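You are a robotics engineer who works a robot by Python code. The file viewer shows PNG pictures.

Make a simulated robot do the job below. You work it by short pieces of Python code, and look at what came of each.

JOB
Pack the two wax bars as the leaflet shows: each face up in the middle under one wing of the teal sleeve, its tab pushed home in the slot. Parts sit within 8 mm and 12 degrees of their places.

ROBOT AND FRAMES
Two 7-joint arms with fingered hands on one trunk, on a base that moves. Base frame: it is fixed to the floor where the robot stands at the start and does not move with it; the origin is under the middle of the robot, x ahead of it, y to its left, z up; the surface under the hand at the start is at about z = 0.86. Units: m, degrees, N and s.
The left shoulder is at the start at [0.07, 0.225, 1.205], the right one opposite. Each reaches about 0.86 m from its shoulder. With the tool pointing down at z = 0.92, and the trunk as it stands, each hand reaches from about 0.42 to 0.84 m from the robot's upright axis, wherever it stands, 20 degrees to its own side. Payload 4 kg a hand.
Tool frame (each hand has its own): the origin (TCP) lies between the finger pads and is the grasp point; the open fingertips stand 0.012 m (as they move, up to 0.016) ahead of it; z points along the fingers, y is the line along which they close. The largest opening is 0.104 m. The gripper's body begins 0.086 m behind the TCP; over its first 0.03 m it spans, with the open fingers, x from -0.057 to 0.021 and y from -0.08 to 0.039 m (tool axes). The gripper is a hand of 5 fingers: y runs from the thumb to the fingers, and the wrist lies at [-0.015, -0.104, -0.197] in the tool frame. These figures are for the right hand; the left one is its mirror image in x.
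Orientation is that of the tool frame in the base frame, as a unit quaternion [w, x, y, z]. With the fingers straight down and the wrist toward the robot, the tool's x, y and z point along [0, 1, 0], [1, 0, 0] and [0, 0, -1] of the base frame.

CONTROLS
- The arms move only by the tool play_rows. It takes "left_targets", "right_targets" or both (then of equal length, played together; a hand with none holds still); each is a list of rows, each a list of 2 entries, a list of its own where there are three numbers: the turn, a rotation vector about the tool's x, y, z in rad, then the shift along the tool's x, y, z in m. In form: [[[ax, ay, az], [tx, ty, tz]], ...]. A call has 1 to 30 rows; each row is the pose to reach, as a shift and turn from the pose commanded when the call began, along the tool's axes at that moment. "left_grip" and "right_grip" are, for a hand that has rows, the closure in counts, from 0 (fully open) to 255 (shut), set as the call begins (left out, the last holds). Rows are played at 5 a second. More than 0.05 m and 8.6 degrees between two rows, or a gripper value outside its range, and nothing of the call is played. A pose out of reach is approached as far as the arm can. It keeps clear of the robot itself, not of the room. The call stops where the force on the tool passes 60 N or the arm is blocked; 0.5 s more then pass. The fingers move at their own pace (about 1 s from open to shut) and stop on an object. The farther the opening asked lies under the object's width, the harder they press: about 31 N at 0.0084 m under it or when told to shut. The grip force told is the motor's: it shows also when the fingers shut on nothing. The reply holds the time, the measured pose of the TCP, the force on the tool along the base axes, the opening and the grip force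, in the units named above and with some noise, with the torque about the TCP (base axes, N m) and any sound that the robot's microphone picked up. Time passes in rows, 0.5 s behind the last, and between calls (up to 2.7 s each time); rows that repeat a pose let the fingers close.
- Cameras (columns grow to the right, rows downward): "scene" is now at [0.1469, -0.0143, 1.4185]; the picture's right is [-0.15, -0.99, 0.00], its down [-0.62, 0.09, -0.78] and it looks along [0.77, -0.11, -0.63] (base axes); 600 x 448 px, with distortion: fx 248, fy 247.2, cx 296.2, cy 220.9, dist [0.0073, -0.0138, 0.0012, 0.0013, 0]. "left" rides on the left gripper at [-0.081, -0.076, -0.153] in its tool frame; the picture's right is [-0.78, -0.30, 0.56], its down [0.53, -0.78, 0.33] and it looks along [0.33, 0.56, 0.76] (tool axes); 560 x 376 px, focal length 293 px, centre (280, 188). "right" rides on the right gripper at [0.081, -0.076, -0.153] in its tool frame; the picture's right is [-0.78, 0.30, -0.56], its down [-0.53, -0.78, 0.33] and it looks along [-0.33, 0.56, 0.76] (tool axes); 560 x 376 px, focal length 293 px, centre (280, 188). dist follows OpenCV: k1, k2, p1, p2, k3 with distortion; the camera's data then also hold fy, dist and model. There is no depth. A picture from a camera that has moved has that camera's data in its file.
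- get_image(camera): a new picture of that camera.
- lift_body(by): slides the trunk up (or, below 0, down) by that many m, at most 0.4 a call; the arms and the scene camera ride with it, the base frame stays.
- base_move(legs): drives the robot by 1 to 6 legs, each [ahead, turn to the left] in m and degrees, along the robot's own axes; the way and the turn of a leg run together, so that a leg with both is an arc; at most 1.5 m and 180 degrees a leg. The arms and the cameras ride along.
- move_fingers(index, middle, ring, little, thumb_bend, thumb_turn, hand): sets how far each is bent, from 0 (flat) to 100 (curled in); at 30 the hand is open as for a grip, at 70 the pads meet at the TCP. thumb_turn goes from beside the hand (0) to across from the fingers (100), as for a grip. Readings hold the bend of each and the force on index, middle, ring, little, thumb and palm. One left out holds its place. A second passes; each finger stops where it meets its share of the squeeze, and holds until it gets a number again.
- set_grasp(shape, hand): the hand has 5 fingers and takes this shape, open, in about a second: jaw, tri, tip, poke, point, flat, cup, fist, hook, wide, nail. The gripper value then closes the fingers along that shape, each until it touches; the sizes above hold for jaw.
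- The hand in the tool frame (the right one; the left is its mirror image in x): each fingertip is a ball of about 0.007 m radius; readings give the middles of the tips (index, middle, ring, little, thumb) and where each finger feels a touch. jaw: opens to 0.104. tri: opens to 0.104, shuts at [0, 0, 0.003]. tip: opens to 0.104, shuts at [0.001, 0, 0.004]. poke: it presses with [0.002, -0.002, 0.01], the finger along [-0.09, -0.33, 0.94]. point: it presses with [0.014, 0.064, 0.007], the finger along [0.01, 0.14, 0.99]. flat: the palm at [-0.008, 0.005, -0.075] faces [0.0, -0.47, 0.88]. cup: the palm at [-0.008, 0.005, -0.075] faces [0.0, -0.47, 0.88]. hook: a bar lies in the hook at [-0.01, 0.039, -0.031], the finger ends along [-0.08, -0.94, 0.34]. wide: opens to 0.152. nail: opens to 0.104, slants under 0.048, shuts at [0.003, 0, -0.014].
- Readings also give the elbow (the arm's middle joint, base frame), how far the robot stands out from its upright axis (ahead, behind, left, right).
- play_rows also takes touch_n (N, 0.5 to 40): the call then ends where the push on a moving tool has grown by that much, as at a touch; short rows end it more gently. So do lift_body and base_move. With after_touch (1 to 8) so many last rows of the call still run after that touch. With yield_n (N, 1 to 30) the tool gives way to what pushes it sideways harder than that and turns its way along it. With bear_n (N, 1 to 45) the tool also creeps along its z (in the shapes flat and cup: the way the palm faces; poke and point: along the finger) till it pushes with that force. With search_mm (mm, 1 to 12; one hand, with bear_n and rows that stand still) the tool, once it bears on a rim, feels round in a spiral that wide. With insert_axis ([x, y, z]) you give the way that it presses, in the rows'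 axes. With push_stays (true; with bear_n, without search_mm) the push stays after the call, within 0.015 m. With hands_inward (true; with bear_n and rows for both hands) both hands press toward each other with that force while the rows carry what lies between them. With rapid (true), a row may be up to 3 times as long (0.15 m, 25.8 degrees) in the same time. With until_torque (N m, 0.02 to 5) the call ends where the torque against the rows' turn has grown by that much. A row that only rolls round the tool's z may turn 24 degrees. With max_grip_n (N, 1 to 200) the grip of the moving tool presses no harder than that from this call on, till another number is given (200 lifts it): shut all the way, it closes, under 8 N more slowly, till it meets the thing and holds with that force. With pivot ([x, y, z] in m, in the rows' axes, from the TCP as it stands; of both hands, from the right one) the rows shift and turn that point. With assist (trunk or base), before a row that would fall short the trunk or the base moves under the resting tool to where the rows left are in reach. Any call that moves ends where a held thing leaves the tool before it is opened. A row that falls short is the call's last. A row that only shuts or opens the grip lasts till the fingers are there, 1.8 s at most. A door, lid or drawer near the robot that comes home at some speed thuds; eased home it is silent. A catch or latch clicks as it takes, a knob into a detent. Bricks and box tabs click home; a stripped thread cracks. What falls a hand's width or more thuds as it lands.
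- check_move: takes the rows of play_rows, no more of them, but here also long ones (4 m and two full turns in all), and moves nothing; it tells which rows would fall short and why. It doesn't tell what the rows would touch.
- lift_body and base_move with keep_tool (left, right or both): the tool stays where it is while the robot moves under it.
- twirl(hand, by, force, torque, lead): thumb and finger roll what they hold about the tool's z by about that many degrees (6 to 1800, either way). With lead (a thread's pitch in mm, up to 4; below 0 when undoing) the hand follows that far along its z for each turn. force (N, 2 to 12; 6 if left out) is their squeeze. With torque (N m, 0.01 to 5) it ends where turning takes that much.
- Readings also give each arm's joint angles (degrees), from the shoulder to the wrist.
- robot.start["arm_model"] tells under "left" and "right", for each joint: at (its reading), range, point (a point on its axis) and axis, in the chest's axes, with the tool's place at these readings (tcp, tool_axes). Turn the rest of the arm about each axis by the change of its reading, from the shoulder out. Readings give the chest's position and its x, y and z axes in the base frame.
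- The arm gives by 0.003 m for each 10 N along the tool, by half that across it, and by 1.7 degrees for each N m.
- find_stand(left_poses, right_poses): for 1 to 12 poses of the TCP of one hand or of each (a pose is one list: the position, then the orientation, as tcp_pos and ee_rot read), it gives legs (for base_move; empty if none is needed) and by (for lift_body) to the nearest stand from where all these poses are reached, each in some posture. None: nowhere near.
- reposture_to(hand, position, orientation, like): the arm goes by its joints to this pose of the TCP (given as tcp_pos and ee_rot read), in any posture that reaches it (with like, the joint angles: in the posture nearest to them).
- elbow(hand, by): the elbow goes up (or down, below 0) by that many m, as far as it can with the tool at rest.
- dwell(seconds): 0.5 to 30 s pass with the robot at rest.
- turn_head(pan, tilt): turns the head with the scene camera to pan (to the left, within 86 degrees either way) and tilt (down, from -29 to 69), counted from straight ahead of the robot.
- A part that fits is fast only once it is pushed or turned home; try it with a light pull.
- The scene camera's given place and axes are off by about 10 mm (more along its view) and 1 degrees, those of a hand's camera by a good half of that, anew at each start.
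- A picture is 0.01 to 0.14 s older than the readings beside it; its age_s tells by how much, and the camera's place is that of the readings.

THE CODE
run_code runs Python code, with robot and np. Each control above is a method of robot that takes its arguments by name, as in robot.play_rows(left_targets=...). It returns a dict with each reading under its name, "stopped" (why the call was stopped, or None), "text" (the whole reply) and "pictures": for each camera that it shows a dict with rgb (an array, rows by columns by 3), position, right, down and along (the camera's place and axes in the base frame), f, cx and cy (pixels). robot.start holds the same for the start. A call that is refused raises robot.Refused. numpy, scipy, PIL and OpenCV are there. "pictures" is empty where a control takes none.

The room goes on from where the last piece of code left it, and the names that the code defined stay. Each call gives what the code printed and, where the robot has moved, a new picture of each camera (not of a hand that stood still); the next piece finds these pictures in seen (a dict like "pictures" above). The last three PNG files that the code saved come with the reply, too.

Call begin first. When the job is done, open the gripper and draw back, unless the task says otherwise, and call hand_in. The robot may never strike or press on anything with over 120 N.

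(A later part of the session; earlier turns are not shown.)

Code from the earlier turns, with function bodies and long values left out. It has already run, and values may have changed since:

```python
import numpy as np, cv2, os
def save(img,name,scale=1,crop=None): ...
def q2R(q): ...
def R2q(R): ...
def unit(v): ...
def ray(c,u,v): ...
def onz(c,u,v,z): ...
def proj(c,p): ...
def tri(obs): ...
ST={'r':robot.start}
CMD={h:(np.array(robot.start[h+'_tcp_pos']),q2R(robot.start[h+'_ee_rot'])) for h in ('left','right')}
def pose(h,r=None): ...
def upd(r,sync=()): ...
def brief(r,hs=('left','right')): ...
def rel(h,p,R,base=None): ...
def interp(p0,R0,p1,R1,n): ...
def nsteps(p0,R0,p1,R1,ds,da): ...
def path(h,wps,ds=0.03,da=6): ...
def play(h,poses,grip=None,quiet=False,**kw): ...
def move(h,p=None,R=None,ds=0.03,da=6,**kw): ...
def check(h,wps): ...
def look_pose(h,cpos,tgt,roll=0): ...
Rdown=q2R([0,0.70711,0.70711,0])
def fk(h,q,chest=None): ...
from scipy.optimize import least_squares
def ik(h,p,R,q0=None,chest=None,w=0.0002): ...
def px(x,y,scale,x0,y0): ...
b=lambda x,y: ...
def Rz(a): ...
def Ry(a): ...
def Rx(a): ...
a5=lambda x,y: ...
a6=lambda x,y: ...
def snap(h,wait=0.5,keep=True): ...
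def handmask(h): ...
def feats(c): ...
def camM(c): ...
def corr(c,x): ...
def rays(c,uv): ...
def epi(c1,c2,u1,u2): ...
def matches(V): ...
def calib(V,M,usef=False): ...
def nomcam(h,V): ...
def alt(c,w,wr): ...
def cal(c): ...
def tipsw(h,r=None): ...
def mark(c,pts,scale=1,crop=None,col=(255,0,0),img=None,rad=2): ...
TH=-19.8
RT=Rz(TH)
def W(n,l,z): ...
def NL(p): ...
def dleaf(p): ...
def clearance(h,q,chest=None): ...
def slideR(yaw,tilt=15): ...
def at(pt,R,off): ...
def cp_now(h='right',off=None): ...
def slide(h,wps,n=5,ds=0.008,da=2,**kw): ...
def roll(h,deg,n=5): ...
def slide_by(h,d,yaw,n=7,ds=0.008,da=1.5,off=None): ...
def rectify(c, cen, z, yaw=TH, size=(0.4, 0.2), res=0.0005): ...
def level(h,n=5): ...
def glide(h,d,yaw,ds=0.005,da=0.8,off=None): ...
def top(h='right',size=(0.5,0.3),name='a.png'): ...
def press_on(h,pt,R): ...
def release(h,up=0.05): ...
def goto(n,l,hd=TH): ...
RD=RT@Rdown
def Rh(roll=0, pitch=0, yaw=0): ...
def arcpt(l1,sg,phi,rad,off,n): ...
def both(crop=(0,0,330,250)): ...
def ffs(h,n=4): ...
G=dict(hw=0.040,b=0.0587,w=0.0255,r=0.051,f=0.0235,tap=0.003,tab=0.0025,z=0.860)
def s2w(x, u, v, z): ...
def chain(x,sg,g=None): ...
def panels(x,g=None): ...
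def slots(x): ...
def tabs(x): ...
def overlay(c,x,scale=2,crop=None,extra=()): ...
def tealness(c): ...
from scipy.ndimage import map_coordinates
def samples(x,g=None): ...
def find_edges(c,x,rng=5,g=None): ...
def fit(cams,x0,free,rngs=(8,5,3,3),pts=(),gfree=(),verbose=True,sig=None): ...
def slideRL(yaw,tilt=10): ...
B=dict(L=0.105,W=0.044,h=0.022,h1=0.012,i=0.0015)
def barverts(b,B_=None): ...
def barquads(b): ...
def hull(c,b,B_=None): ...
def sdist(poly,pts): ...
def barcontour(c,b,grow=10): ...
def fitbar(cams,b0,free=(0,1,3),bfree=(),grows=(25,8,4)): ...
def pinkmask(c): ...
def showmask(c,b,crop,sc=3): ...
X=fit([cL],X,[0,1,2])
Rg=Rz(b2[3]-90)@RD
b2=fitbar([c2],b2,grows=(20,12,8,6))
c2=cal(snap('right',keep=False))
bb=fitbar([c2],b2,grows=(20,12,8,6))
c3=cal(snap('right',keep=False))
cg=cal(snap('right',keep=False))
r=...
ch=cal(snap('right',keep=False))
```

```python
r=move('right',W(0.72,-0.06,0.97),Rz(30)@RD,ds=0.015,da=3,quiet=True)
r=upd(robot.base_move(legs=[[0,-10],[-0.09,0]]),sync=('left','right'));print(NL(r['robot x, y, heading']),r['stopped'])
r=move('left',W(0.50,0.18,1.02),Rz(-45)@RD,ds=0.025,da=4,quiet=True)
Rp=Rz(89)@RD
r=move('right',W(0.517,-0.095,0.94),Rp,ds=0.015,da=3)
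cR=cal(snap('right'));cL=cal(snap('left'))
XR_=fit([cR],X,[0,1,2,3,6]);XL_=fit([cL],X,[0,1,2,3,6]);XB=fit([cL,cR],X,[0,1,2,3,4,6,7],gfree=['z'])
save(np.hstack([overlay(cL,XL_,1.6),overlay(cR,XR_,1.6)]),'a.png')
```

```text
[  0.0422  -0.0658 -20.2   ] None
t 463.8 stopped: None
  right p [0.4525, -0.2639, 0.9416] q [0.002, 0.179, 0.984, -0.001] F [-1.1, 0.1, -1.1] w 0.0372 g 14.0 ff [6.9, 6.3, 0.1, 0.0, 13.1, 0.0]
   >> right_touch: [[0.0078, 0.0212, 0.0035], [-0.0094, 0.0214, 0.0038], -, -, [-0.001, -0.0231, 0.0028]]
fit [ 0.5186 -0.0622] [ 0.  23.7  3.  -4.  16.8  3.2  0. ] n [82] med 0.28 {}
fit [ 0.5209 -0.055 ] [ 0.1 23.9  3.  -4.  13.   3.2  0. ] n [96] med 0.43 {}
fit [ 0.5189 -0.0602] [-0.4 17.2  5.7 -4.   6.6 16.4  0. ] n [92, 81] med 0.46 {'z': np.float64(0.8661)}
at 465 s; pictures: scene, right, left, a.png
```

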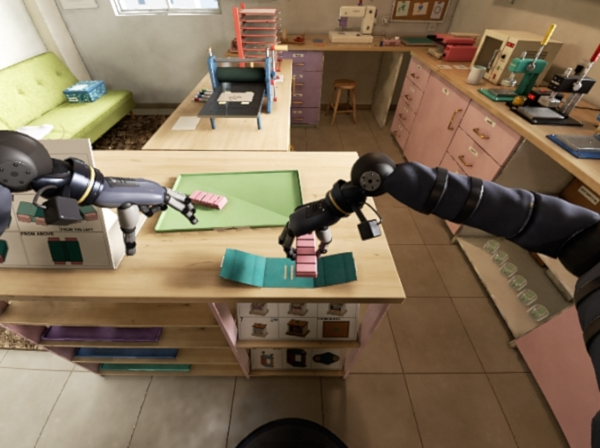

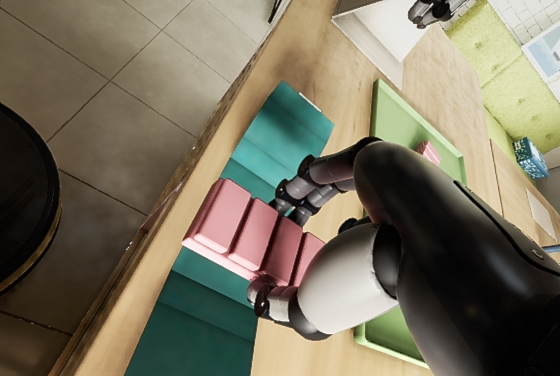

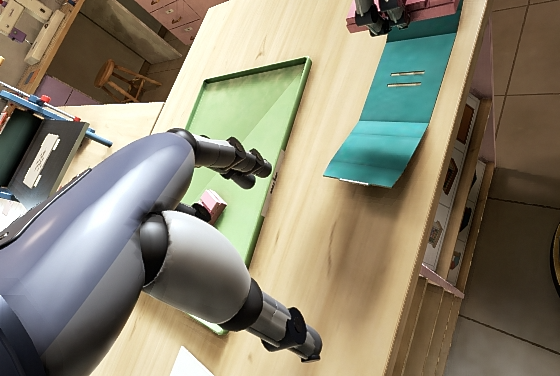

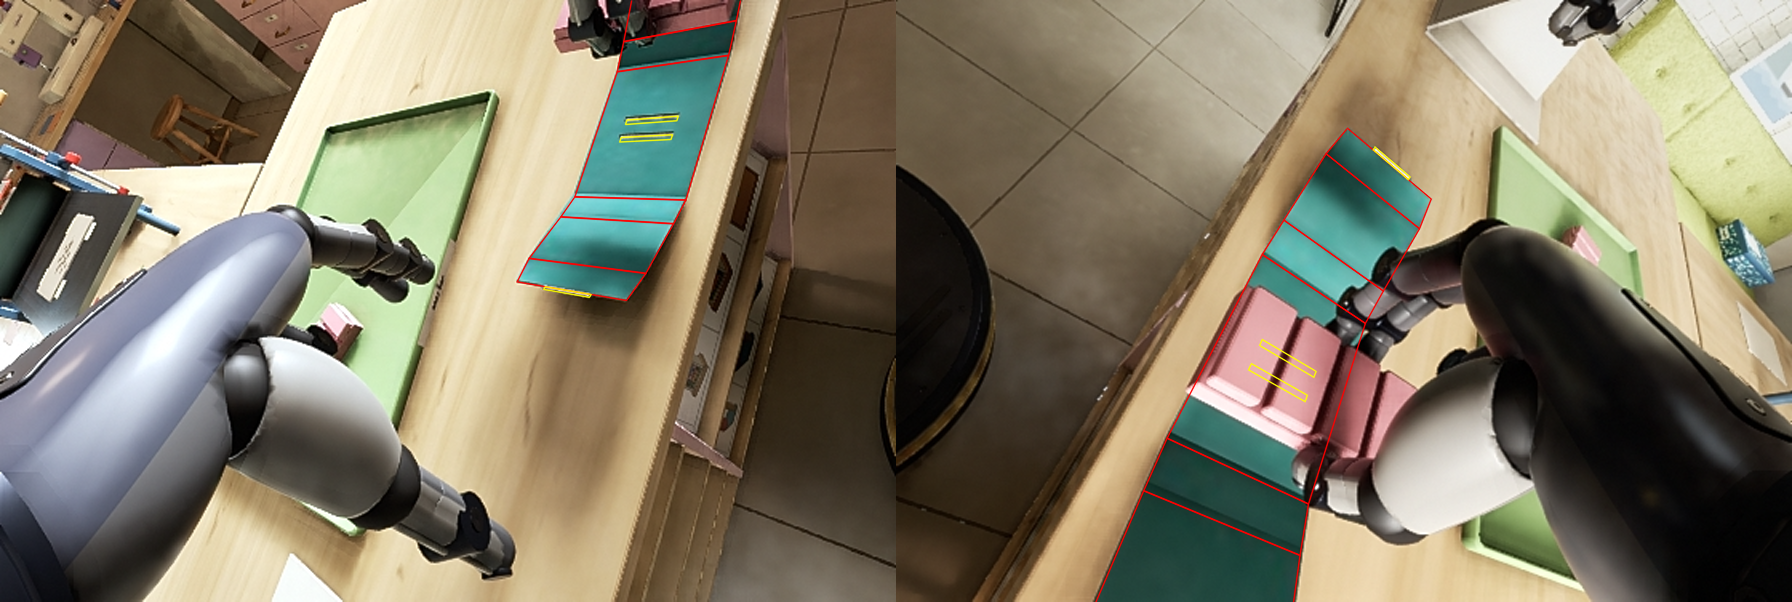

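```python
def visible(c,pts,x,skip=(),boxes=()):
    o=np.array(c['position']);ok=np.ones(len(pts),bool);D=pts-o
    quads=[q for k,q in enumerate(panels(x)) if k not in skip]
    for b in boxes:
        v=barverts(b);lo,hi=v[:4],v[8:];quads+=[hi]+[np.array([lo[i],lo[(i+1)%4],hi[(i+1)%4],hi[i]]) for i in range(4)]
    for q in quads:
        nq=np.cross(q[1]-q[0],q[3]-q[0]);t_=((q[0]-o)@nq)/(D@nq+1e-15);Pp=o+D*t_[:,None]
        ins=np.all([np.cross(q[(i+1)%4]-q[i],Pp-q[i])@nq>=0 for i in range(4)],0)
        ok&=~(ins&(t_>0)&(t_<0.99))
    return ok
def creasepts(x,g=None,vs=np.linspace(-0.034,0.034,18)):
    g=g or G;out=[]
    for sg in (1,-1):
        ch=chain(x,sg,g)
        for j in range(3): out.append(s2w(x,sg*ch[j][0],0,g['z']+ch[j][1])+np.outer(vs,Rz(TH+x[2])[:,0]))
    return np.array(out)
ADJ=[(0,1),(1,2),(2,3),(0,4),(4,5),(5,6)]
BARS=[]
def find_creases(c,x,rng,g=None):
    CPs=creasepts(x,g);Q=panels(x,g);T=tealness(c);I=np.log(c['rgb'][...,1].astype(np.float32)+8);H,Wd=T.shape;out=[];s=np.arange(-rng-2,rng+2.01,0.25)
    for k,pts in enumerate(CPs):
        if ((pts-c['position'])@c['along']).min()<0.03: continue
        uv=proj(c,pts);d=unit(uv[-1]-uv[0]);n=np.array([d[1],-d[0]])
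        sides=[(proj(c,Q[j].mean(0))[0]-uv.mean(0))@n for j in ADJ[k]]
        if sides[0]*sides[1]>0 or min(np.abs(sides))<3: continue
        vis=visible(c,pts,x,ADJ[k],BARS)&(uv[:,0]>8)&(uv[:,0]<Wd-8)&(uv[:,1]>8)&(uv[:,1]<H-8)
        for part in (range(0,6),range(6,12),range(12,18)):
            pr=[];ids=[]
            for i in part:
                if not vis[i]: continue
                co=[uv[i,1]+s*n[1],uv[i,0]+s*n[0]]
                if map_coordinates(T,co,order=1,mode='nearest').min()<0.13: continue
                pr.append(map_coordinates(I,co,order=1,mode='nearest'));ids.append(i)
            if len(pr)<3: continue
            v=np.mean(pr,0);step=np.abs(v[8:]-v[:-8]);val=(v[:-8]+v[8:])/2-v[4:-4]
            sc=np.abs(v[:-8]-v[8:])*0.5+1.5*val
            j=np.argmax(sc)
            if sc[j]<0.035 or j in (0,len(sc)-1): continue
            i=ids[len(ids)//2];out.append((k,i,uv[i]+s[4+j]*n,n))
    return out
def find_slots(c,x,rng):
    out=[];T=tealness(c);m=(T<0.10).astype(np.uint8);nl,lab,stats,cen=cv2.connectedComponentsWithStats(m)
    for k,q in enumerate(slots(x)):
        if ((q-c['position'])@c['along']).min()<0.03 or not visible(c,q,x,(0,),BARS).all(): continue
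        uv=proj(c,q);A=cv2.contourArea(uv.astype(np.float32));ce=proj(c,q.mean(0))[0];Ln=np.linalg.norm(uv[1]-uv[0]);d=unit(uv[1]-uv[0])
        cand=[j for j in range(1,nl) if 0.25*A<stats[j,4]<2.2*A and np.linalg.norm(cen[j]-ce)<rng+1]
        if not cand: continue
        j=min(cand,key=lambda j:np.linalg.norm(cen[j]-ce));yy,xx=np.nonzero(lab==j);ext=np.ptp(np.c_[xx,yy]@d)
        out.append((k,cen[j],d,abs(ext/Ln-1)<0.15))
    return out
def fit(cams,x0,free,rngs=(8,5,3,3),pts=(),gfree=(),verbose=True,lines=()):
    x=np.array(x0,float);g=dict(G);sc=np.array([0.001,0.001,0.5]+[1.]*6)[free];x00=x.copy()
    for rng in rngs:
        E=[find_edges(c,x,rng,g) for c in cams];Cr=[find_creases(c,x,rng,g) for c in cams];Sl=[find_slots(c,x,rng) for c in cams]
        def unpack(y):
            xx=x.copy();xx[free]=x[free]+y[:len(free)]*sc;gg=dict(g)
            for k,val in zip(gfree,y[len(free):]): gg[k]=g[k]+val*0.001
            return xx,gg
        def f(y):
            xx,gg=unpack(y);Pt,_=samples(xx,gg);CPs=creasepts(xx,gg);res=[]
            for c,e,cr,sl in zip(cams,E,Cr,Sl):
                if e:
                    uv=proj(c,Pt[[a[0] for a in e]]);res.append(((uv-np.array([a[1] for a in e]))*np.array([a[2] for a in e])).sum(1))
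                if cr:
                    uv=proj(c,np.array([CPs[a[0],a[1]] for a in cr]));res.append(np.repeat(((uv-np.array([a[2] for a in cr]))*np.array([a[3] for a in cr])).sum(1),3))
                for k,ce,d,full in sl:
                    e_=proj(c,s2w(xx,(1,-1)[k]*0.0079,0,gg['z']))[0]-ce
                    res.append(np.repeat(e_@[d[1],-d[0]],8))
                    if full: res.append(np.repeat(e_@d,3))
            for c,fn,uv in pts: res.append(np.repeat(proj(c,fn(xx))[0]-uv,8))
            res.append((xx[free]-x00[free])/sc*0.02)
            return np.concatenate(res)
        s=least_squares(f,np.zeros(len(free)+len(gfree)),loss='cauchy',f_scale=max(0.8,rng/4),x_scale=1.0)
        x,g=unpack(s.x)
    if verbose: print('fit',np.round(x[:2],4),np.round(x[2:],1),'n',[(len(e),len(a),len(b)) for e,a,b in zip(E,Cr,Sl)],'med',round(float(np.median(np.abs(s.fun))),2),{k:round(float(g[k]),4) for k in gfree})
    return x
X=np.array([0.519,-0.057,0,22,2,0,18,2,0.])
for cams in ([cR],[cL],[cL,cR]):
    x=fit(cams,X,[0,1,2,3,4,6,7]);x=fit(cams,x,[0,1,2,3,4,6,7],gfree=['z'])
r=move('right',W(0.519,-0.105,0.905),Rp,ds=0.008)
cR2=cal(snap('right'));x2=fit([cR2],X,[0,1,2,3,4,6,7])
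save(overlay(cR2,x2,3,(100,40,400,376)),'a.png')
```

```text
fit [ 0.5187 -0.0599] [-0.4 14.5 12.8  0.  20.8 -0.5  0. ] n [(81, 13, 0)] med 0.4 {}
fit [ 0.519  -0.0594] [-0.3 20.4  6.4  0.  20.3 -1.1  0. ] n [(81, 14, 0)] med 0.25 {'z': 0.8596}
fit [ 0.5207 -0.058 ] [-0.3 25.  -2.3  0.  25.6  2.   0. ] n [(95, 12, 2)] med 0.47 {}
fit [ 0.5194 -0.0553] [ 0.1 26.3 -2.3  0.  18.6  2.   0. ] n [(95, 12, 2)] med 0.29 {'z': 0.8654}
fit [ 0.5196 -0.0589] [-0.6 22.3  0.5  0.  16.1  3.1  0. ] n [(94, 12, 2), (81, 14, 0)] med 0.75 {}
fit [ 0.5198 -0.0591] [-0.6 23.3 -0.   0.  18.   0.5  0. ] n [(94, 12, 2), (82, 14, 0)] med 0.49 {'z': 0.8602}
t 466.2 stopped: None
  right p [0.4524, -0.2755, 0.9076] q [-0.001, 0.181, 0.983, -0.001] F [-0.7, 0.1, -0.9] w 0.038 g 13.8 ff [7.4, 6.0, 0.0, 0.0, 13.3, 0.0]
   >> right_touch: [[0.008, 0.021, 0.0032], [-0.0099, 0.0212, 0.0036], -, -, [-0.0001, -0.0236, 0.0032]]
fit [ 0.5191 -0.0613] [-0.3 19.   5.7  0.  23.8 -6.9  0. ] n [(78, 10, 0)] med 0.33 {}
at 467 s; pictures: scene, right, a.png
```

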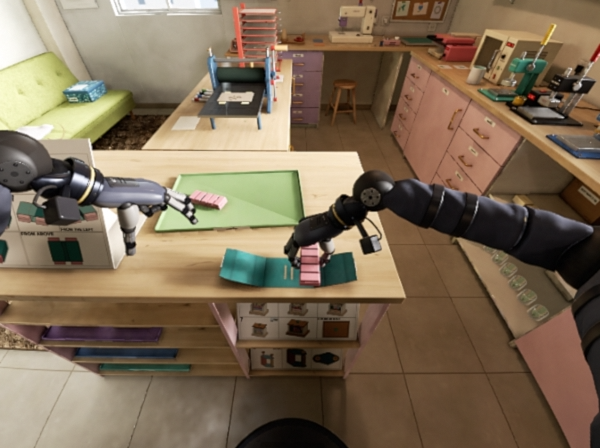

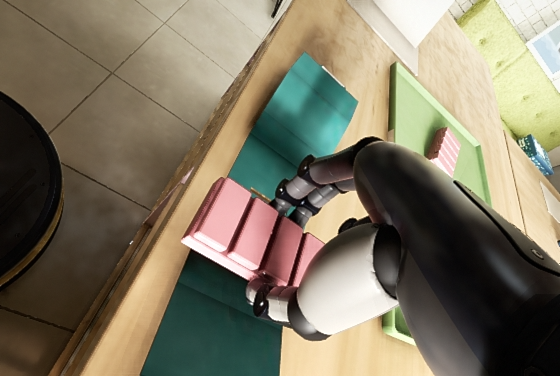

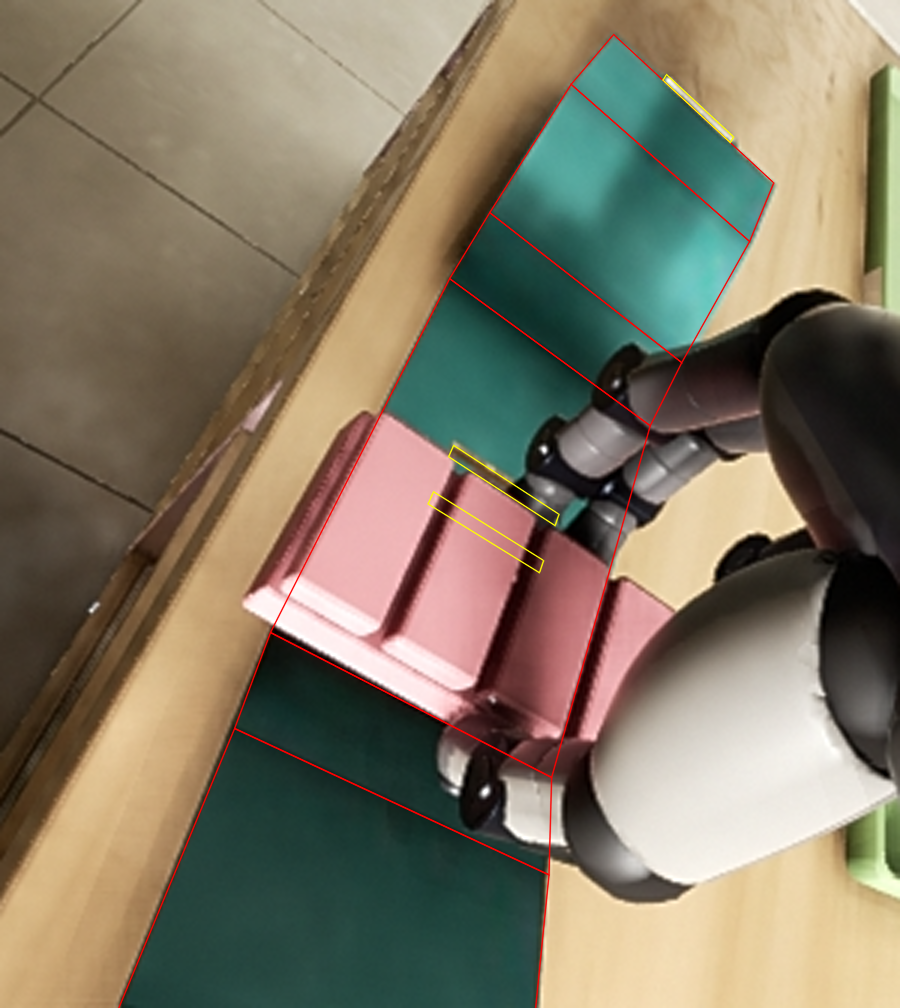

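```python
X=np.array([0.519,-0.060,-0.3,22,2,0,19,1,0.]);G['z']=0.861;B.update(W=0.0435,i=0.0025)
Rp=Rz(90)@RD
r=move('right',W(0.519,-0.093,0.883),Rp,ds=0.005,touch_n=3)
cR2=cal(snap('right'));x2=fit([cR2],X,[0,1,2,3,4,6,7])
zb=cR2['tp'][2]-0.015
bb=fitbar([cR2],[0.519,-0.094,zb,0],grows=(8,6,5))
r=move('left',W(0.52,0.12,0.99),Rz(-60)@RD,ds=0.02,da=4,quiet=True)
cL=cal(snap('left'));xl=fit([cL],X,[0,1,2,3,4]);bl=fitbar([cL],bb,grows=(10,6,5))
save(np.hstack([overlay(cR2,x2,4,(140,120,360,350),barquads(bb)),overlay(cL,xl,4,(300,0,520,230),barquads(bl))]),'a.png')
```

```text
t 468.3 stopped: None
  right p [0.4543, -0.2629, 0.8839] q [-0.001, 0.172, 0.985, 0.0] F [0.4, 0.5, -0.3] w 0.0372 g 14.3 ff [6.6, 6.1, 0.1, 0.1, 12.7, 0.0]
   >> right_touch: [[0.0076, 0.0211, 0.004], [-0.0095, 0.0213, 0.0042], -, -, [0.0008, -0.0231, 0.003]]
fit [ 0.5186 -0.0588] [-0.3 20.2  4.7  0.  22.4 -3.7  0. ] n [(78, 11, 0)] med 0.25 {}
bar [ 0.5183 -0.0954  0.8692 -0.1571] {} [479] 2.68
fit [ 0.5198 -0.058 ] [-0.1 25.4 -1.8  0.  19.   1.   0. ] n [(81, 10, 1)] med 0.49 {}
bar [ 0.5192 -0.0982  0.8692 -0.969 ] {} [352] 1.1
at 471 s; pictures: scene, right, left, a.png
```

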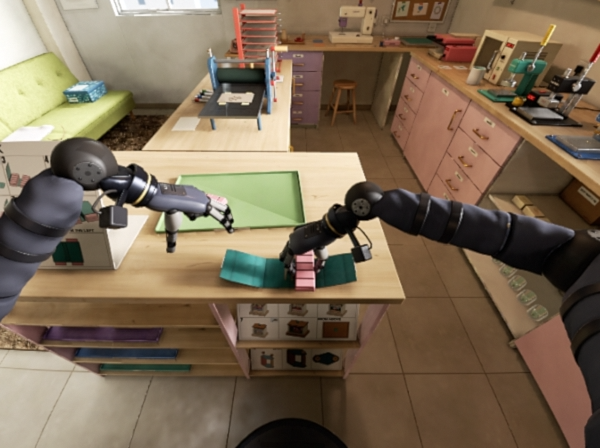

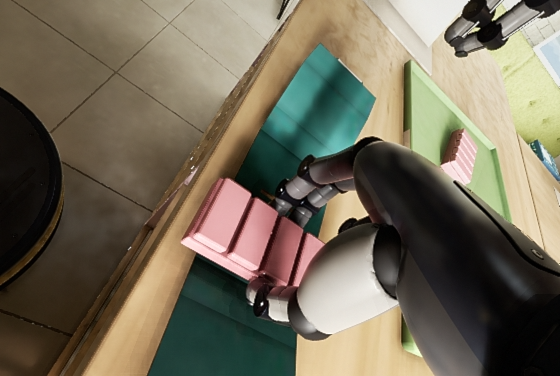

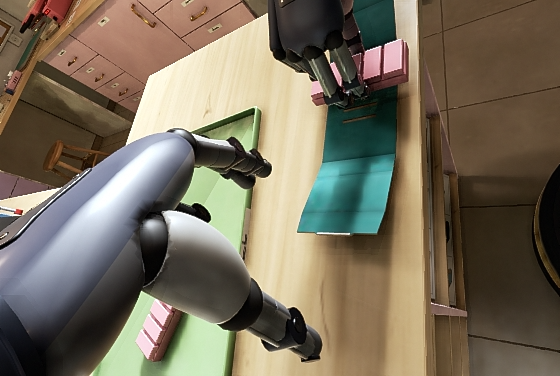

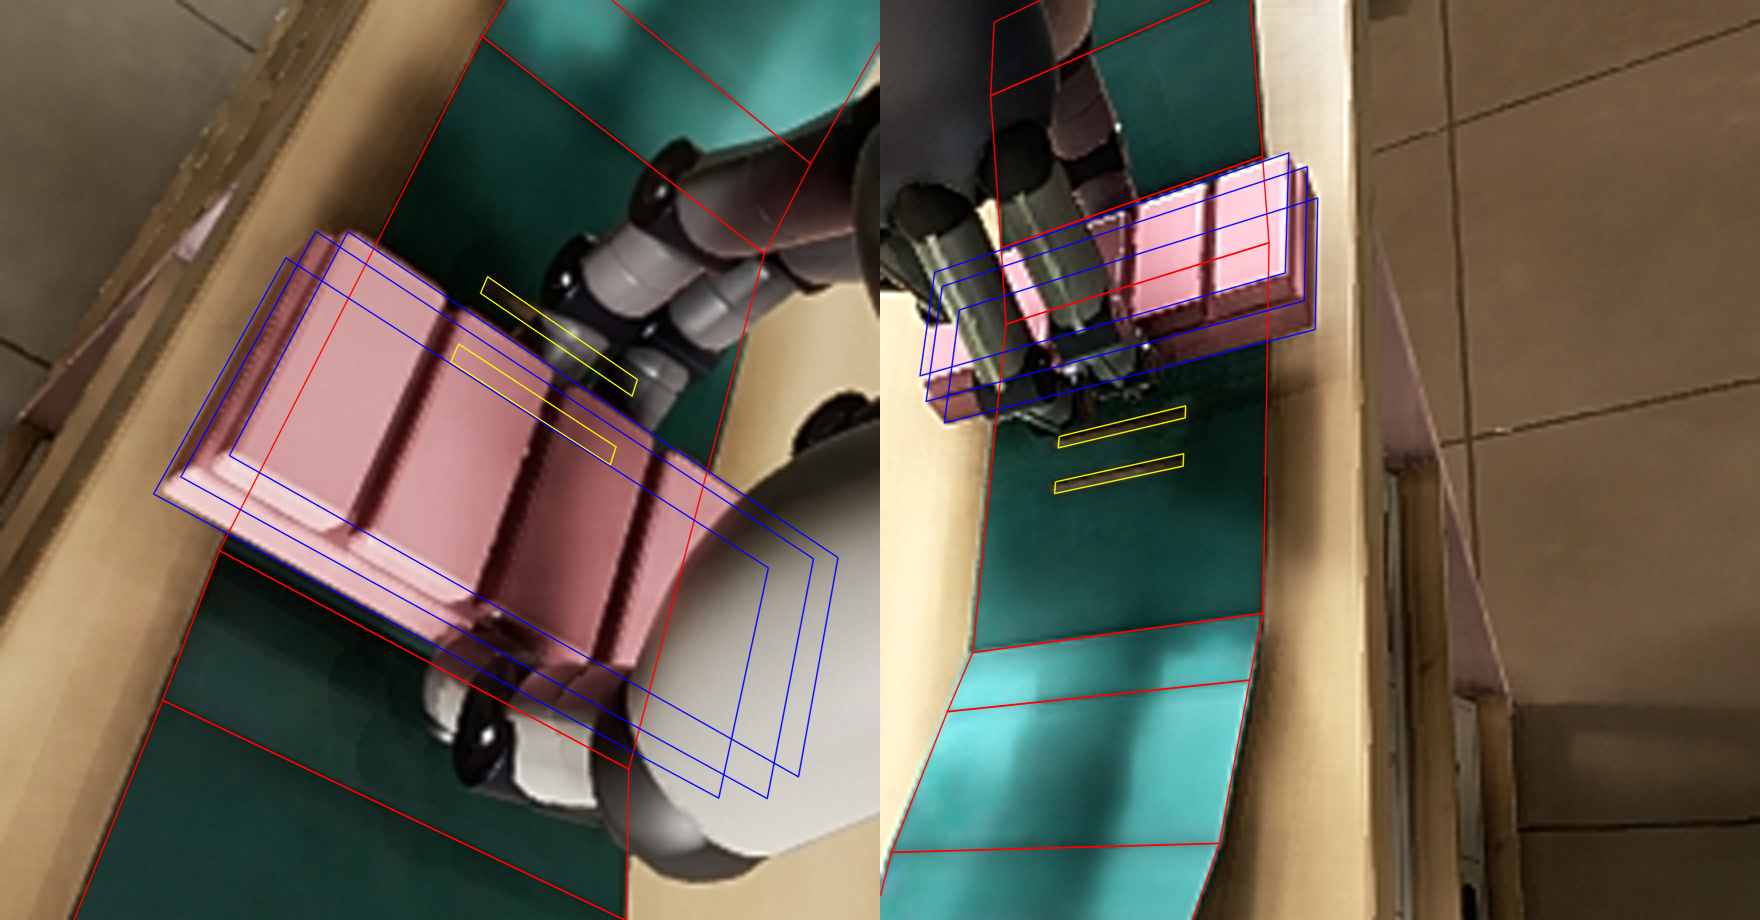

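```python
r=move('right',W(0.5195,-0.090,0.881),Rp,ds=0.002,quiet=True)
r=move('right',W(0.5195,-0.090,0.870),Rp,ds=0.001,touch_n=1.8)
def measure_bar(c,x0,b0,free=[0,1,2]):
    x=fit([c],x0,free,rngs=(5,3,3));b=fitbar([c],[b0[0],b0[1],G['z'],b0[3]],grows=(8,6,5))
    d=Rz(-x[2])@np.array([b[0]-x[0],b[1]-x[1],0]);print('   bar in sleeve: v %.4f u %.4f yaw %.1f'%(d[0],d[1],b[3]-x[2]));return x,b
cR2=cal(snap('right'));cL=cal(snap('left'))
x2,bb=measure_bar(cR2,X,[0.519,-0.093,0,0],[0,1,2,3,4,6,7]);xl,bl=measure_bar(cL,X,[0.519,-0.093,0,0],[0,1,2,3,4])
save(np.hstack([overlay(cR2,x2,4,(140,120,360,350),barquads(bb)),overlay(cL,xl,4,(300,0,520,230),barquads(bl))]),'a.png')
```

```text
t 474.0 stopped: stopped in row 10 (right hand): the force on the tool changed by as much as was asked; the commanded pose now lies on the row's line, as far along as the tool got
  right p [0.4567, -0.2591, 0.8755] q [-0.001, 0.172, 0.985, -0.001] F [0.6, -0.4, 0.6] w 0.0372 g 14.3 ff [6.6, 6.5, 0.1, 0.0, 14.1, 0.0]
   >> right_touch: [[0.0078, 0.0219, 0.004], [-0.0091, 0.0219, 0.0034], -, -, [-0.0001, -0.023, 0.0036]]
fit [ 0.5191 -0.0581] [-0.1 21.9  3.1  0.  12.7 -4.7  0. ] n [(79, 12, 0)] med 0.29 {}
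bar [ 0.519  -0.0913  0.861  -0.6838] {} [587] 3.59
   bar in sleeve: v 0.0000 u -0.0332 yaw -0.5
fit [ 0.5192 -0.0586] [-0.5 25.4 -2.2  0.  19.   1.   0. ] n [(85, 10, 1)] med 0.54 {}
bar [ 0.5192 -0.0917  0.861  -0.3421] {} [358] 1.93
   bar in sleeve: v 0.0003 u -0.0332 yaw 0.2
at 475 s; pictures: scene, right, a.png
```

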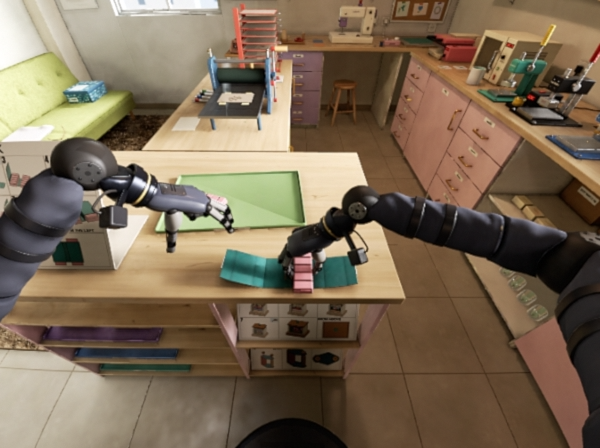

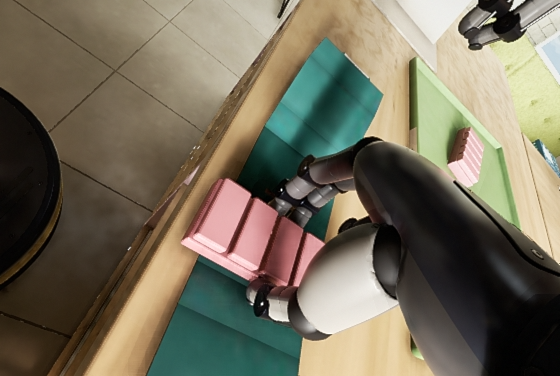

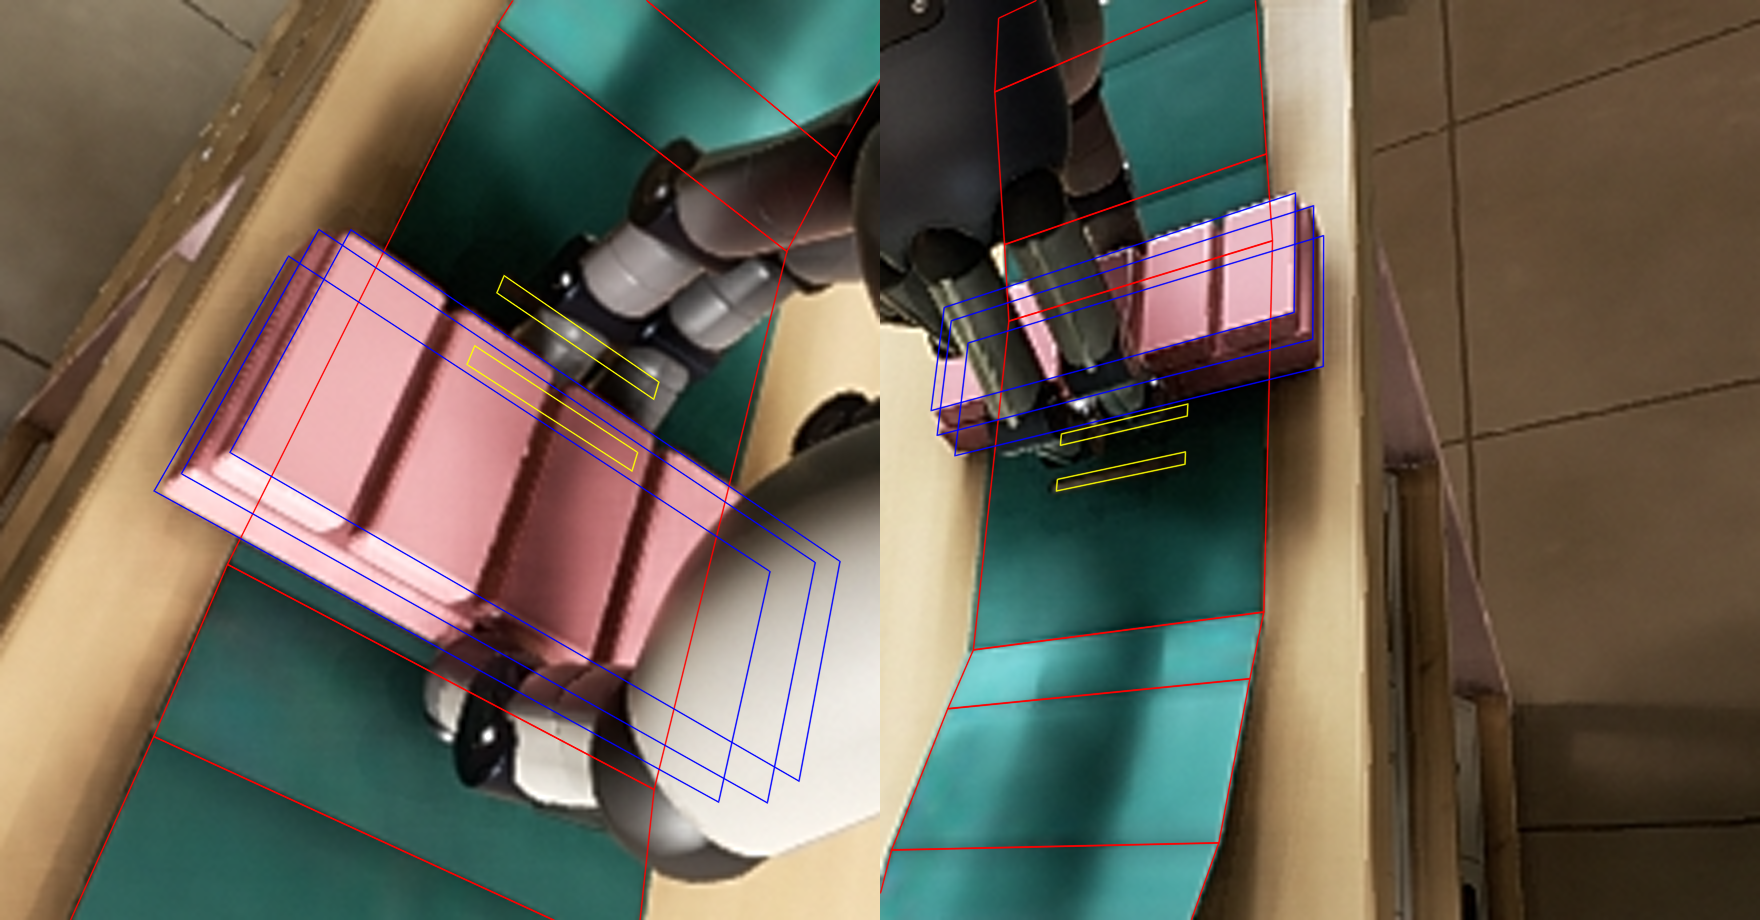

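```python
r=play('right',[CMD['right']]*4,grip=138)
p,R=CMD['right'];r=move('right',p+[0,0,0.05],R,ds=0.005)
r=move('right',W(0.53,-0.13,0.97),Rz(70)@RD,ds=0.02,grip=95,quiet=True)
cR2=cal(snap('right'));cL=cal(snap('left'))
x2,bb=measure_bar(cR2,X,[0.519,-0.092,0,0],[0,1,2,3,4,6,7]);xl,bl=measure_bar(cL,X,[0.519,-0.092,0,0],[0,1,2,3,4])
save(np.hstack([overlay(cR2,x2,4,(100,70,320,300),barquads(bb)),overlay(cL,xl,4,(270,0,490,230),barquads(bl))]),'a.png')
```

```text
t 476.5 stopped: None
  right p [0.4564, -0.2586, 0.8759] q [-0.001, 0.172, 0.985, 0.0] F [-0.2, 0.2, 1.3] w 0.048 g 0.1 ff [0.1, 0.1, 0.1, 0.0, 1.0, 0.1]
   >> right_touch: [-, -, -, -, [0.0041, -0.0368, 0.0122]]
t 479.1 stopped: None
  right p [0.4574, -0.2605, 0.9248] q [0.0, 0.172, 0.985, -0.001] F [-0.2, 0.2, -0.4] w 0.0477 g 0.0 ff [0.0, 0.0, 0.0, 0.0, 0.0, 0.0]
fit [ 0.5174 -0.0607] [  0.8  36.3 -14.6   0.   15.   -0.3   0. ] n [(112, 17, 1)] med 0.3 {}
bar [ 0.5173 -0.0914  0.861   0.2644] {} [327] 0.49
   bar in sleeve: v -0.0005 u -0.0307 yaw -0.5
fit [ 0.5185 -0.0602] [ 0.2 26.  -2.2  0.  19.   1.   0. ] n [(104, 14, 1)] med 0.7 {}
bar [ 0.5184 -0.0905  0.861   0.1659] {} [264] 0.5
   bar in sleeve: v -0.0002 u -0.0304 yaw -0.1
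at 481 s; pictures: scene, right, a.png
```

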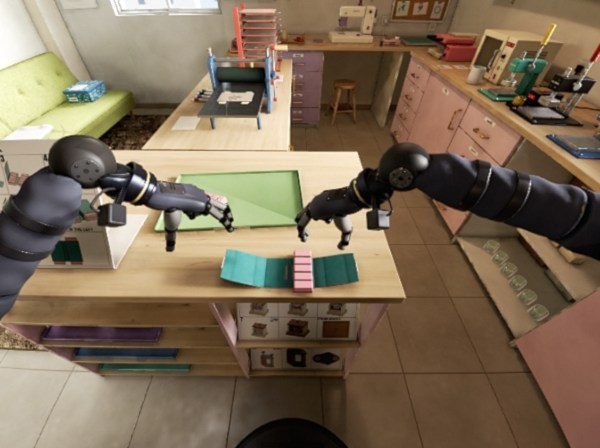

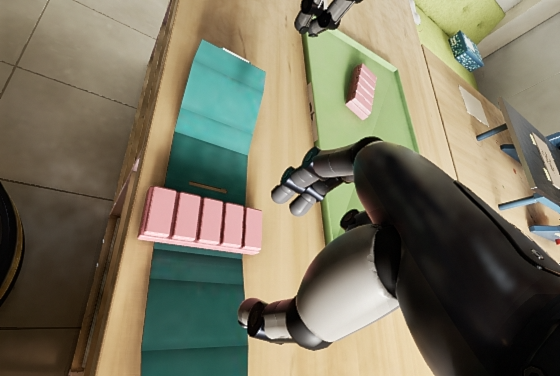

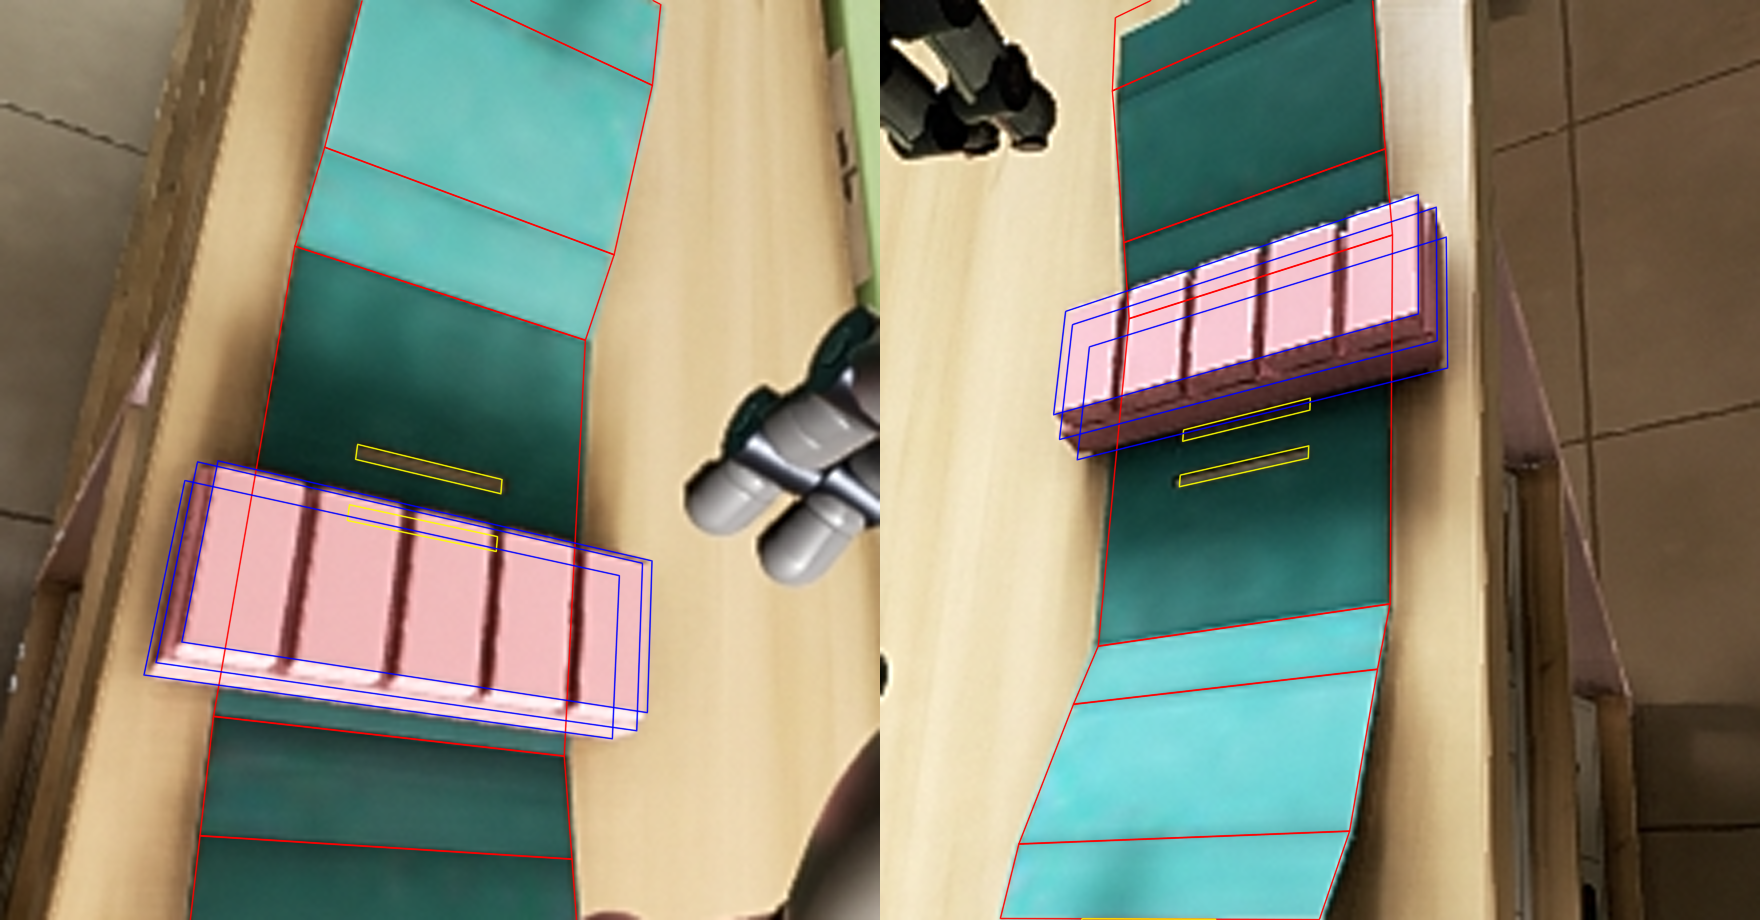

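```python
X=np.array([0.518,-0.0603,0.4,24,0,0,15,0,0.])
tpr=np.array(ST['r']['right_fingertips']);OF=(tpr[0]+tpr[1])/2;print(tpr)
Rn=Rz(TH+90.4)@Ry(10)@Rdown
print((Rn@(tpr-OF).T).T@RT)
r=move('right',*at(s2w(X,0.002,0,0.91),Rn,OF),ds=0.012,da=3,quiet=True)
r=move('right',*at(s2w(X,0.002,0,0.8725),Rn,OF),ds=0.004,touch_n=2.5)
if not r['stopped']:
  for u in (-0.002,-0.0045,-0.006):
    r=move('right',*at(s2w(X,u,0,0.8725),Rn,OF),ds=0.001,quiet=True)
    cL=cal(snap('left',keep=False));print(u,ST['r']['right_finger forces'],NL(tipsw('right')[:2].mean(0)));xl,bl=measure_bar(cL,X,[0.519,-0.092,0,0],[0,1,2,3,4])
cR2=cal(snap('right'));x2,bb=measure_bar(cR2,X,[0.519,-0.092,0,0],[0,1,2,3,4,6,7])
save(np.hstack([overlay(cR2,x2,4,(140,120,360,350),barquads(bb)),overlay(cL,xl,4,(270,0,490,230),barquads(bl))]),'a.png')
```

```text
[[ 0.0085  0.0382  0.004 ]
 [-0.0088  0.039   0.0043]
 [-0.0245 -0.0071 -0.0548]
 [-0.0355 -0.008  -0.0623]
 [ 0.     -0.0404  0.0029]]
[[-0.0086 -0.0004  0.0002]
 [ 0.0086  0.0004 -0.0002]
 [ 0.0246 -0.0346  0.066 ]
 [ 0.0356 -0.0341  0.0735]
 [ 0.0004 -0.0776  0.0149]]
t 485.7 stopped: None
  right p [0.4557, -0.2664, 0.8817] q [-0.013, 0.169, 0.982, -0.084] F [0.7, 0.9, -0.2] w 0.0626 g 0.1 ff [0.1, 0.0, 0.0, 0.1, 0.0, 0.0]
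-0.002 [0.1, 0.1, 0.0, 0.1, 0.0, 0.0] [ 0.5182 -0.0632  0.8729]
fit [ 0.5191 -0.0607] [ 0.6 25.3 -1.5  0.  15.   0.   0. ] n [(84, 12, 0)] med 0.46 {}
bar [ 0.5185 -0.0911  0.861   0.0986] {} [355] 1.28
   bar in sleeve: v -0.0010 u -0.0303 yaw -0.5
-0.0045 [0.1, 0.1, 0.0, 0.0, 0.0, 0.0] [ 0.5189 -0.0669  0.873 ]
fit [ 0.5191 -0.0622] [ 0.8 25.8 -2.2  0.  15.   0.   0. ] n [(85, 12, 1)] med 0.5 {}
bar [ 0.5184 -0.0945  0.861   0.0047] {} [338] 1.32
   bar in sleeve: v -0.0011 u -0.0323 yaw -0.8
-0.006 [0.0, 0.2, 0.1, 0.1, 0.0, 0.1] [ 0.5183 -0.0675  0.8721]
fit [ 0.5191 -0.0623] [ 0.6 25.3 -1.5  0.  15.   0.   0. ] n [(85, 12, 1)] med 0.46 {}
bar [ 0.5184 -0.0947  0.861   0.6309] {} [352] 1.5
   bar in sleeve: v -0.0011 u -0.0324 yaw 0.0
fit [ 0.5181 -0.0648] [  0.5  20.4   4.1   0.   22.3 -11.7   0. ] n [(83, 10, 0)] med 0.37 {}
bar [ 0.5184 -0.0974  0.861   0.3554] {} [490] 1.24
   bar in sleeve: v -0.0000 u -0.0326 yaw -0.1
at 491 s; pictures: scene, right, a.png
```

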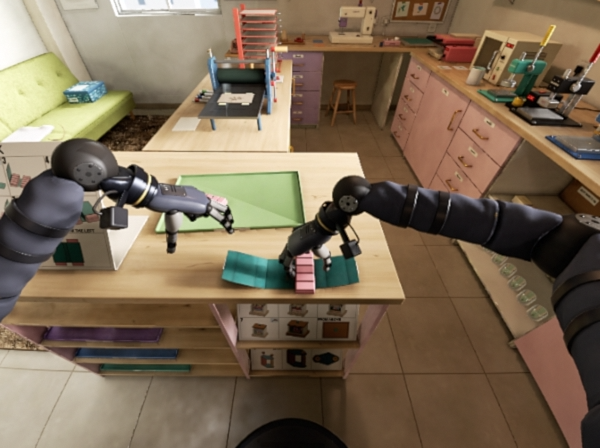

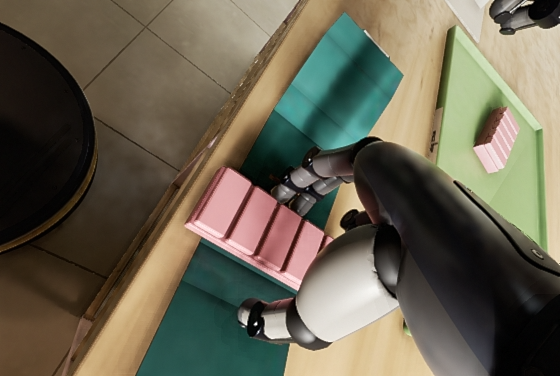

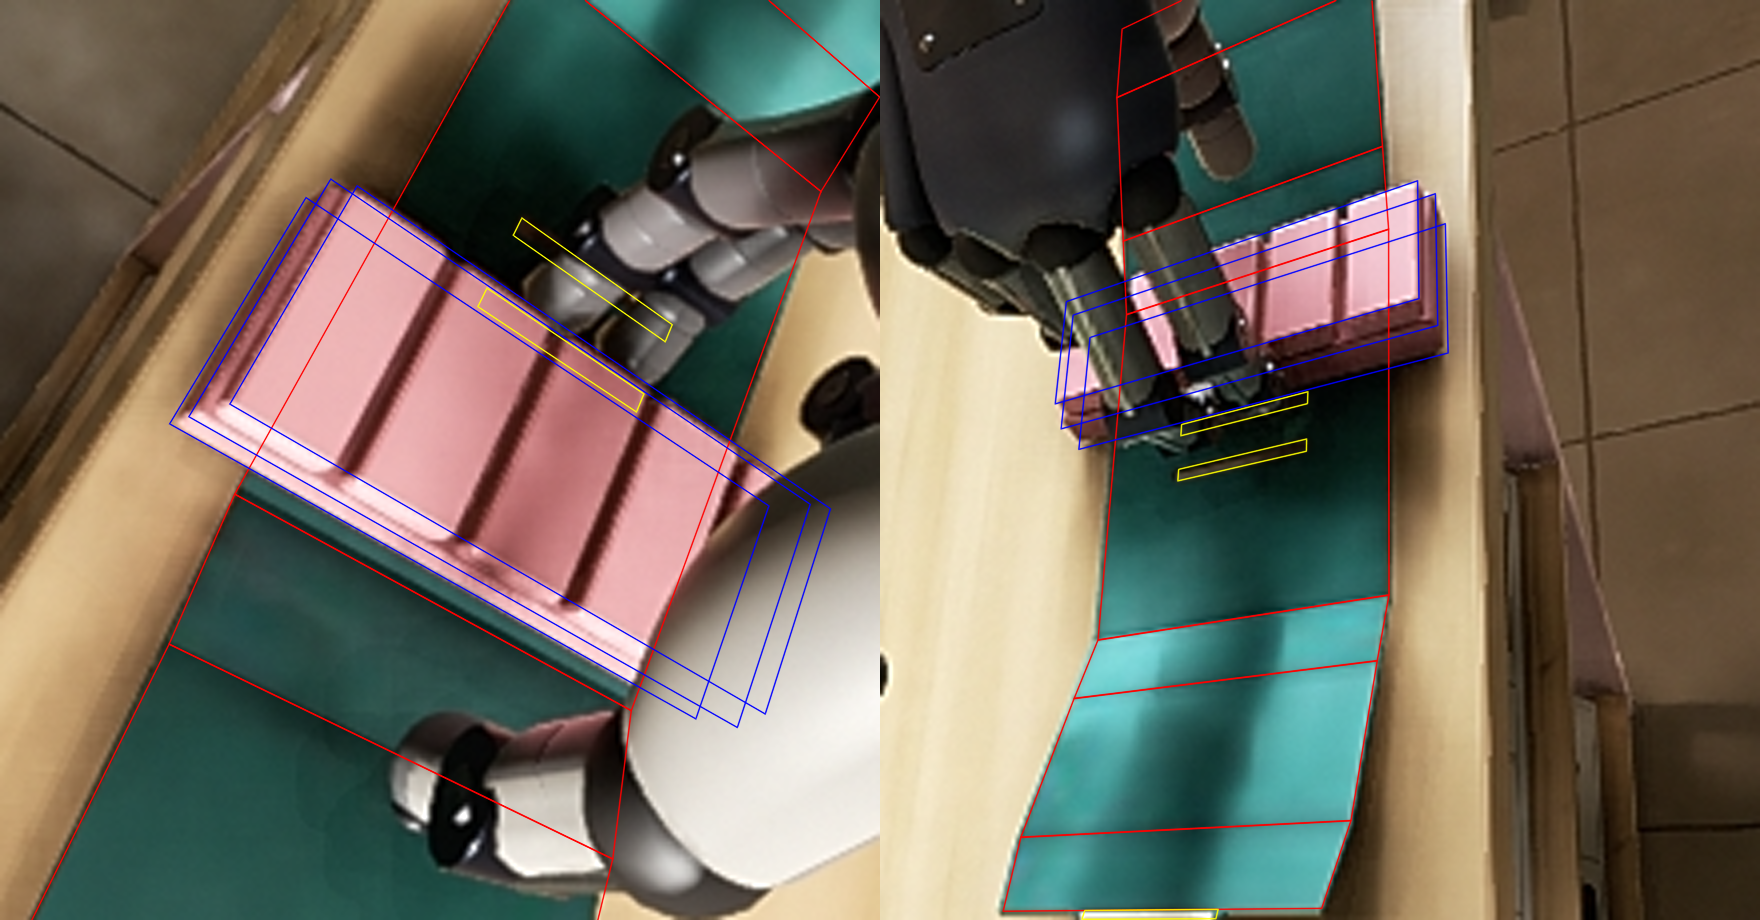

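```python
r=move('right',*at(s2w(X,-0.0092,0,0.8725),Rn,OF),ds=0.001,quiet=True)
cL=cal(snap('left',keep=False));xl,bl=measure_bar(cL,xl,[0.519,-0.097,0,0],[0,1,2,3,4])
r=play('right',path('right',[at(s2w(X,-0.005,0,0.874),Rn,OF),at(s2w(X,-0.003,0,0.92),Rn,OF)],ds=0.005),quiet=True)
r=move('right',W(0.53,-0.14,0.97),Rz(70)@RD,ds=0.02,quiet=True)
cR2=cal(snap('right'));cL=cal(snap('left'))
x2,bb=measure_bar(cR2,xl,bl,[0,1,2,3,4,6,7]);xl,bl=measure_bar(cL,xl,bl,[0,1,2,3,4,6])
save(np.hstack([overlay(cR2,x2,4,(100,70,320,300),barquads(bb)),overlay(cL,xl,4,(270,0,490,230),barquads(bl))]),'a.png')
```

```text
fit [ 0.519  -0.0638] [ 0.7 25.7 -2.4  0.  15.   0.   0. ] n [(86, 11, 1)] med 0.5 {}
bar [ 0.5182 -0.0984  0.861  -0.0752] {} [371] 1.9
   bar in sleeve: v -0.0013 u -0.0346 yaw -0.8
fit [ 0.5171 -0.0653] [  0.8  32.6 -11.3   0.   15.4  -0.1   0. ] n [(117, 15, 1)] med 0.46 {}
bar [ 0.5169 -0.1009  0.861   0.1395] {} [322] 0.72
   bar in sleeve: v -0.0007 u -0.0356 yaw -0.6
fit [ 0.5187 -0.0638] [ 0.7 25.7 -2.5  0.  14.4  0.   0. ] n [(101, 14, 1)] med 0.37 {}
bar [ 0.5181 -0.0984  0.861  -0.0425] {} [279] 0.42
   bar in sleeve: v -0.0010 u -0.0346 yaw -0.7
at 497 s; pictures: scene, right, a.png
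```

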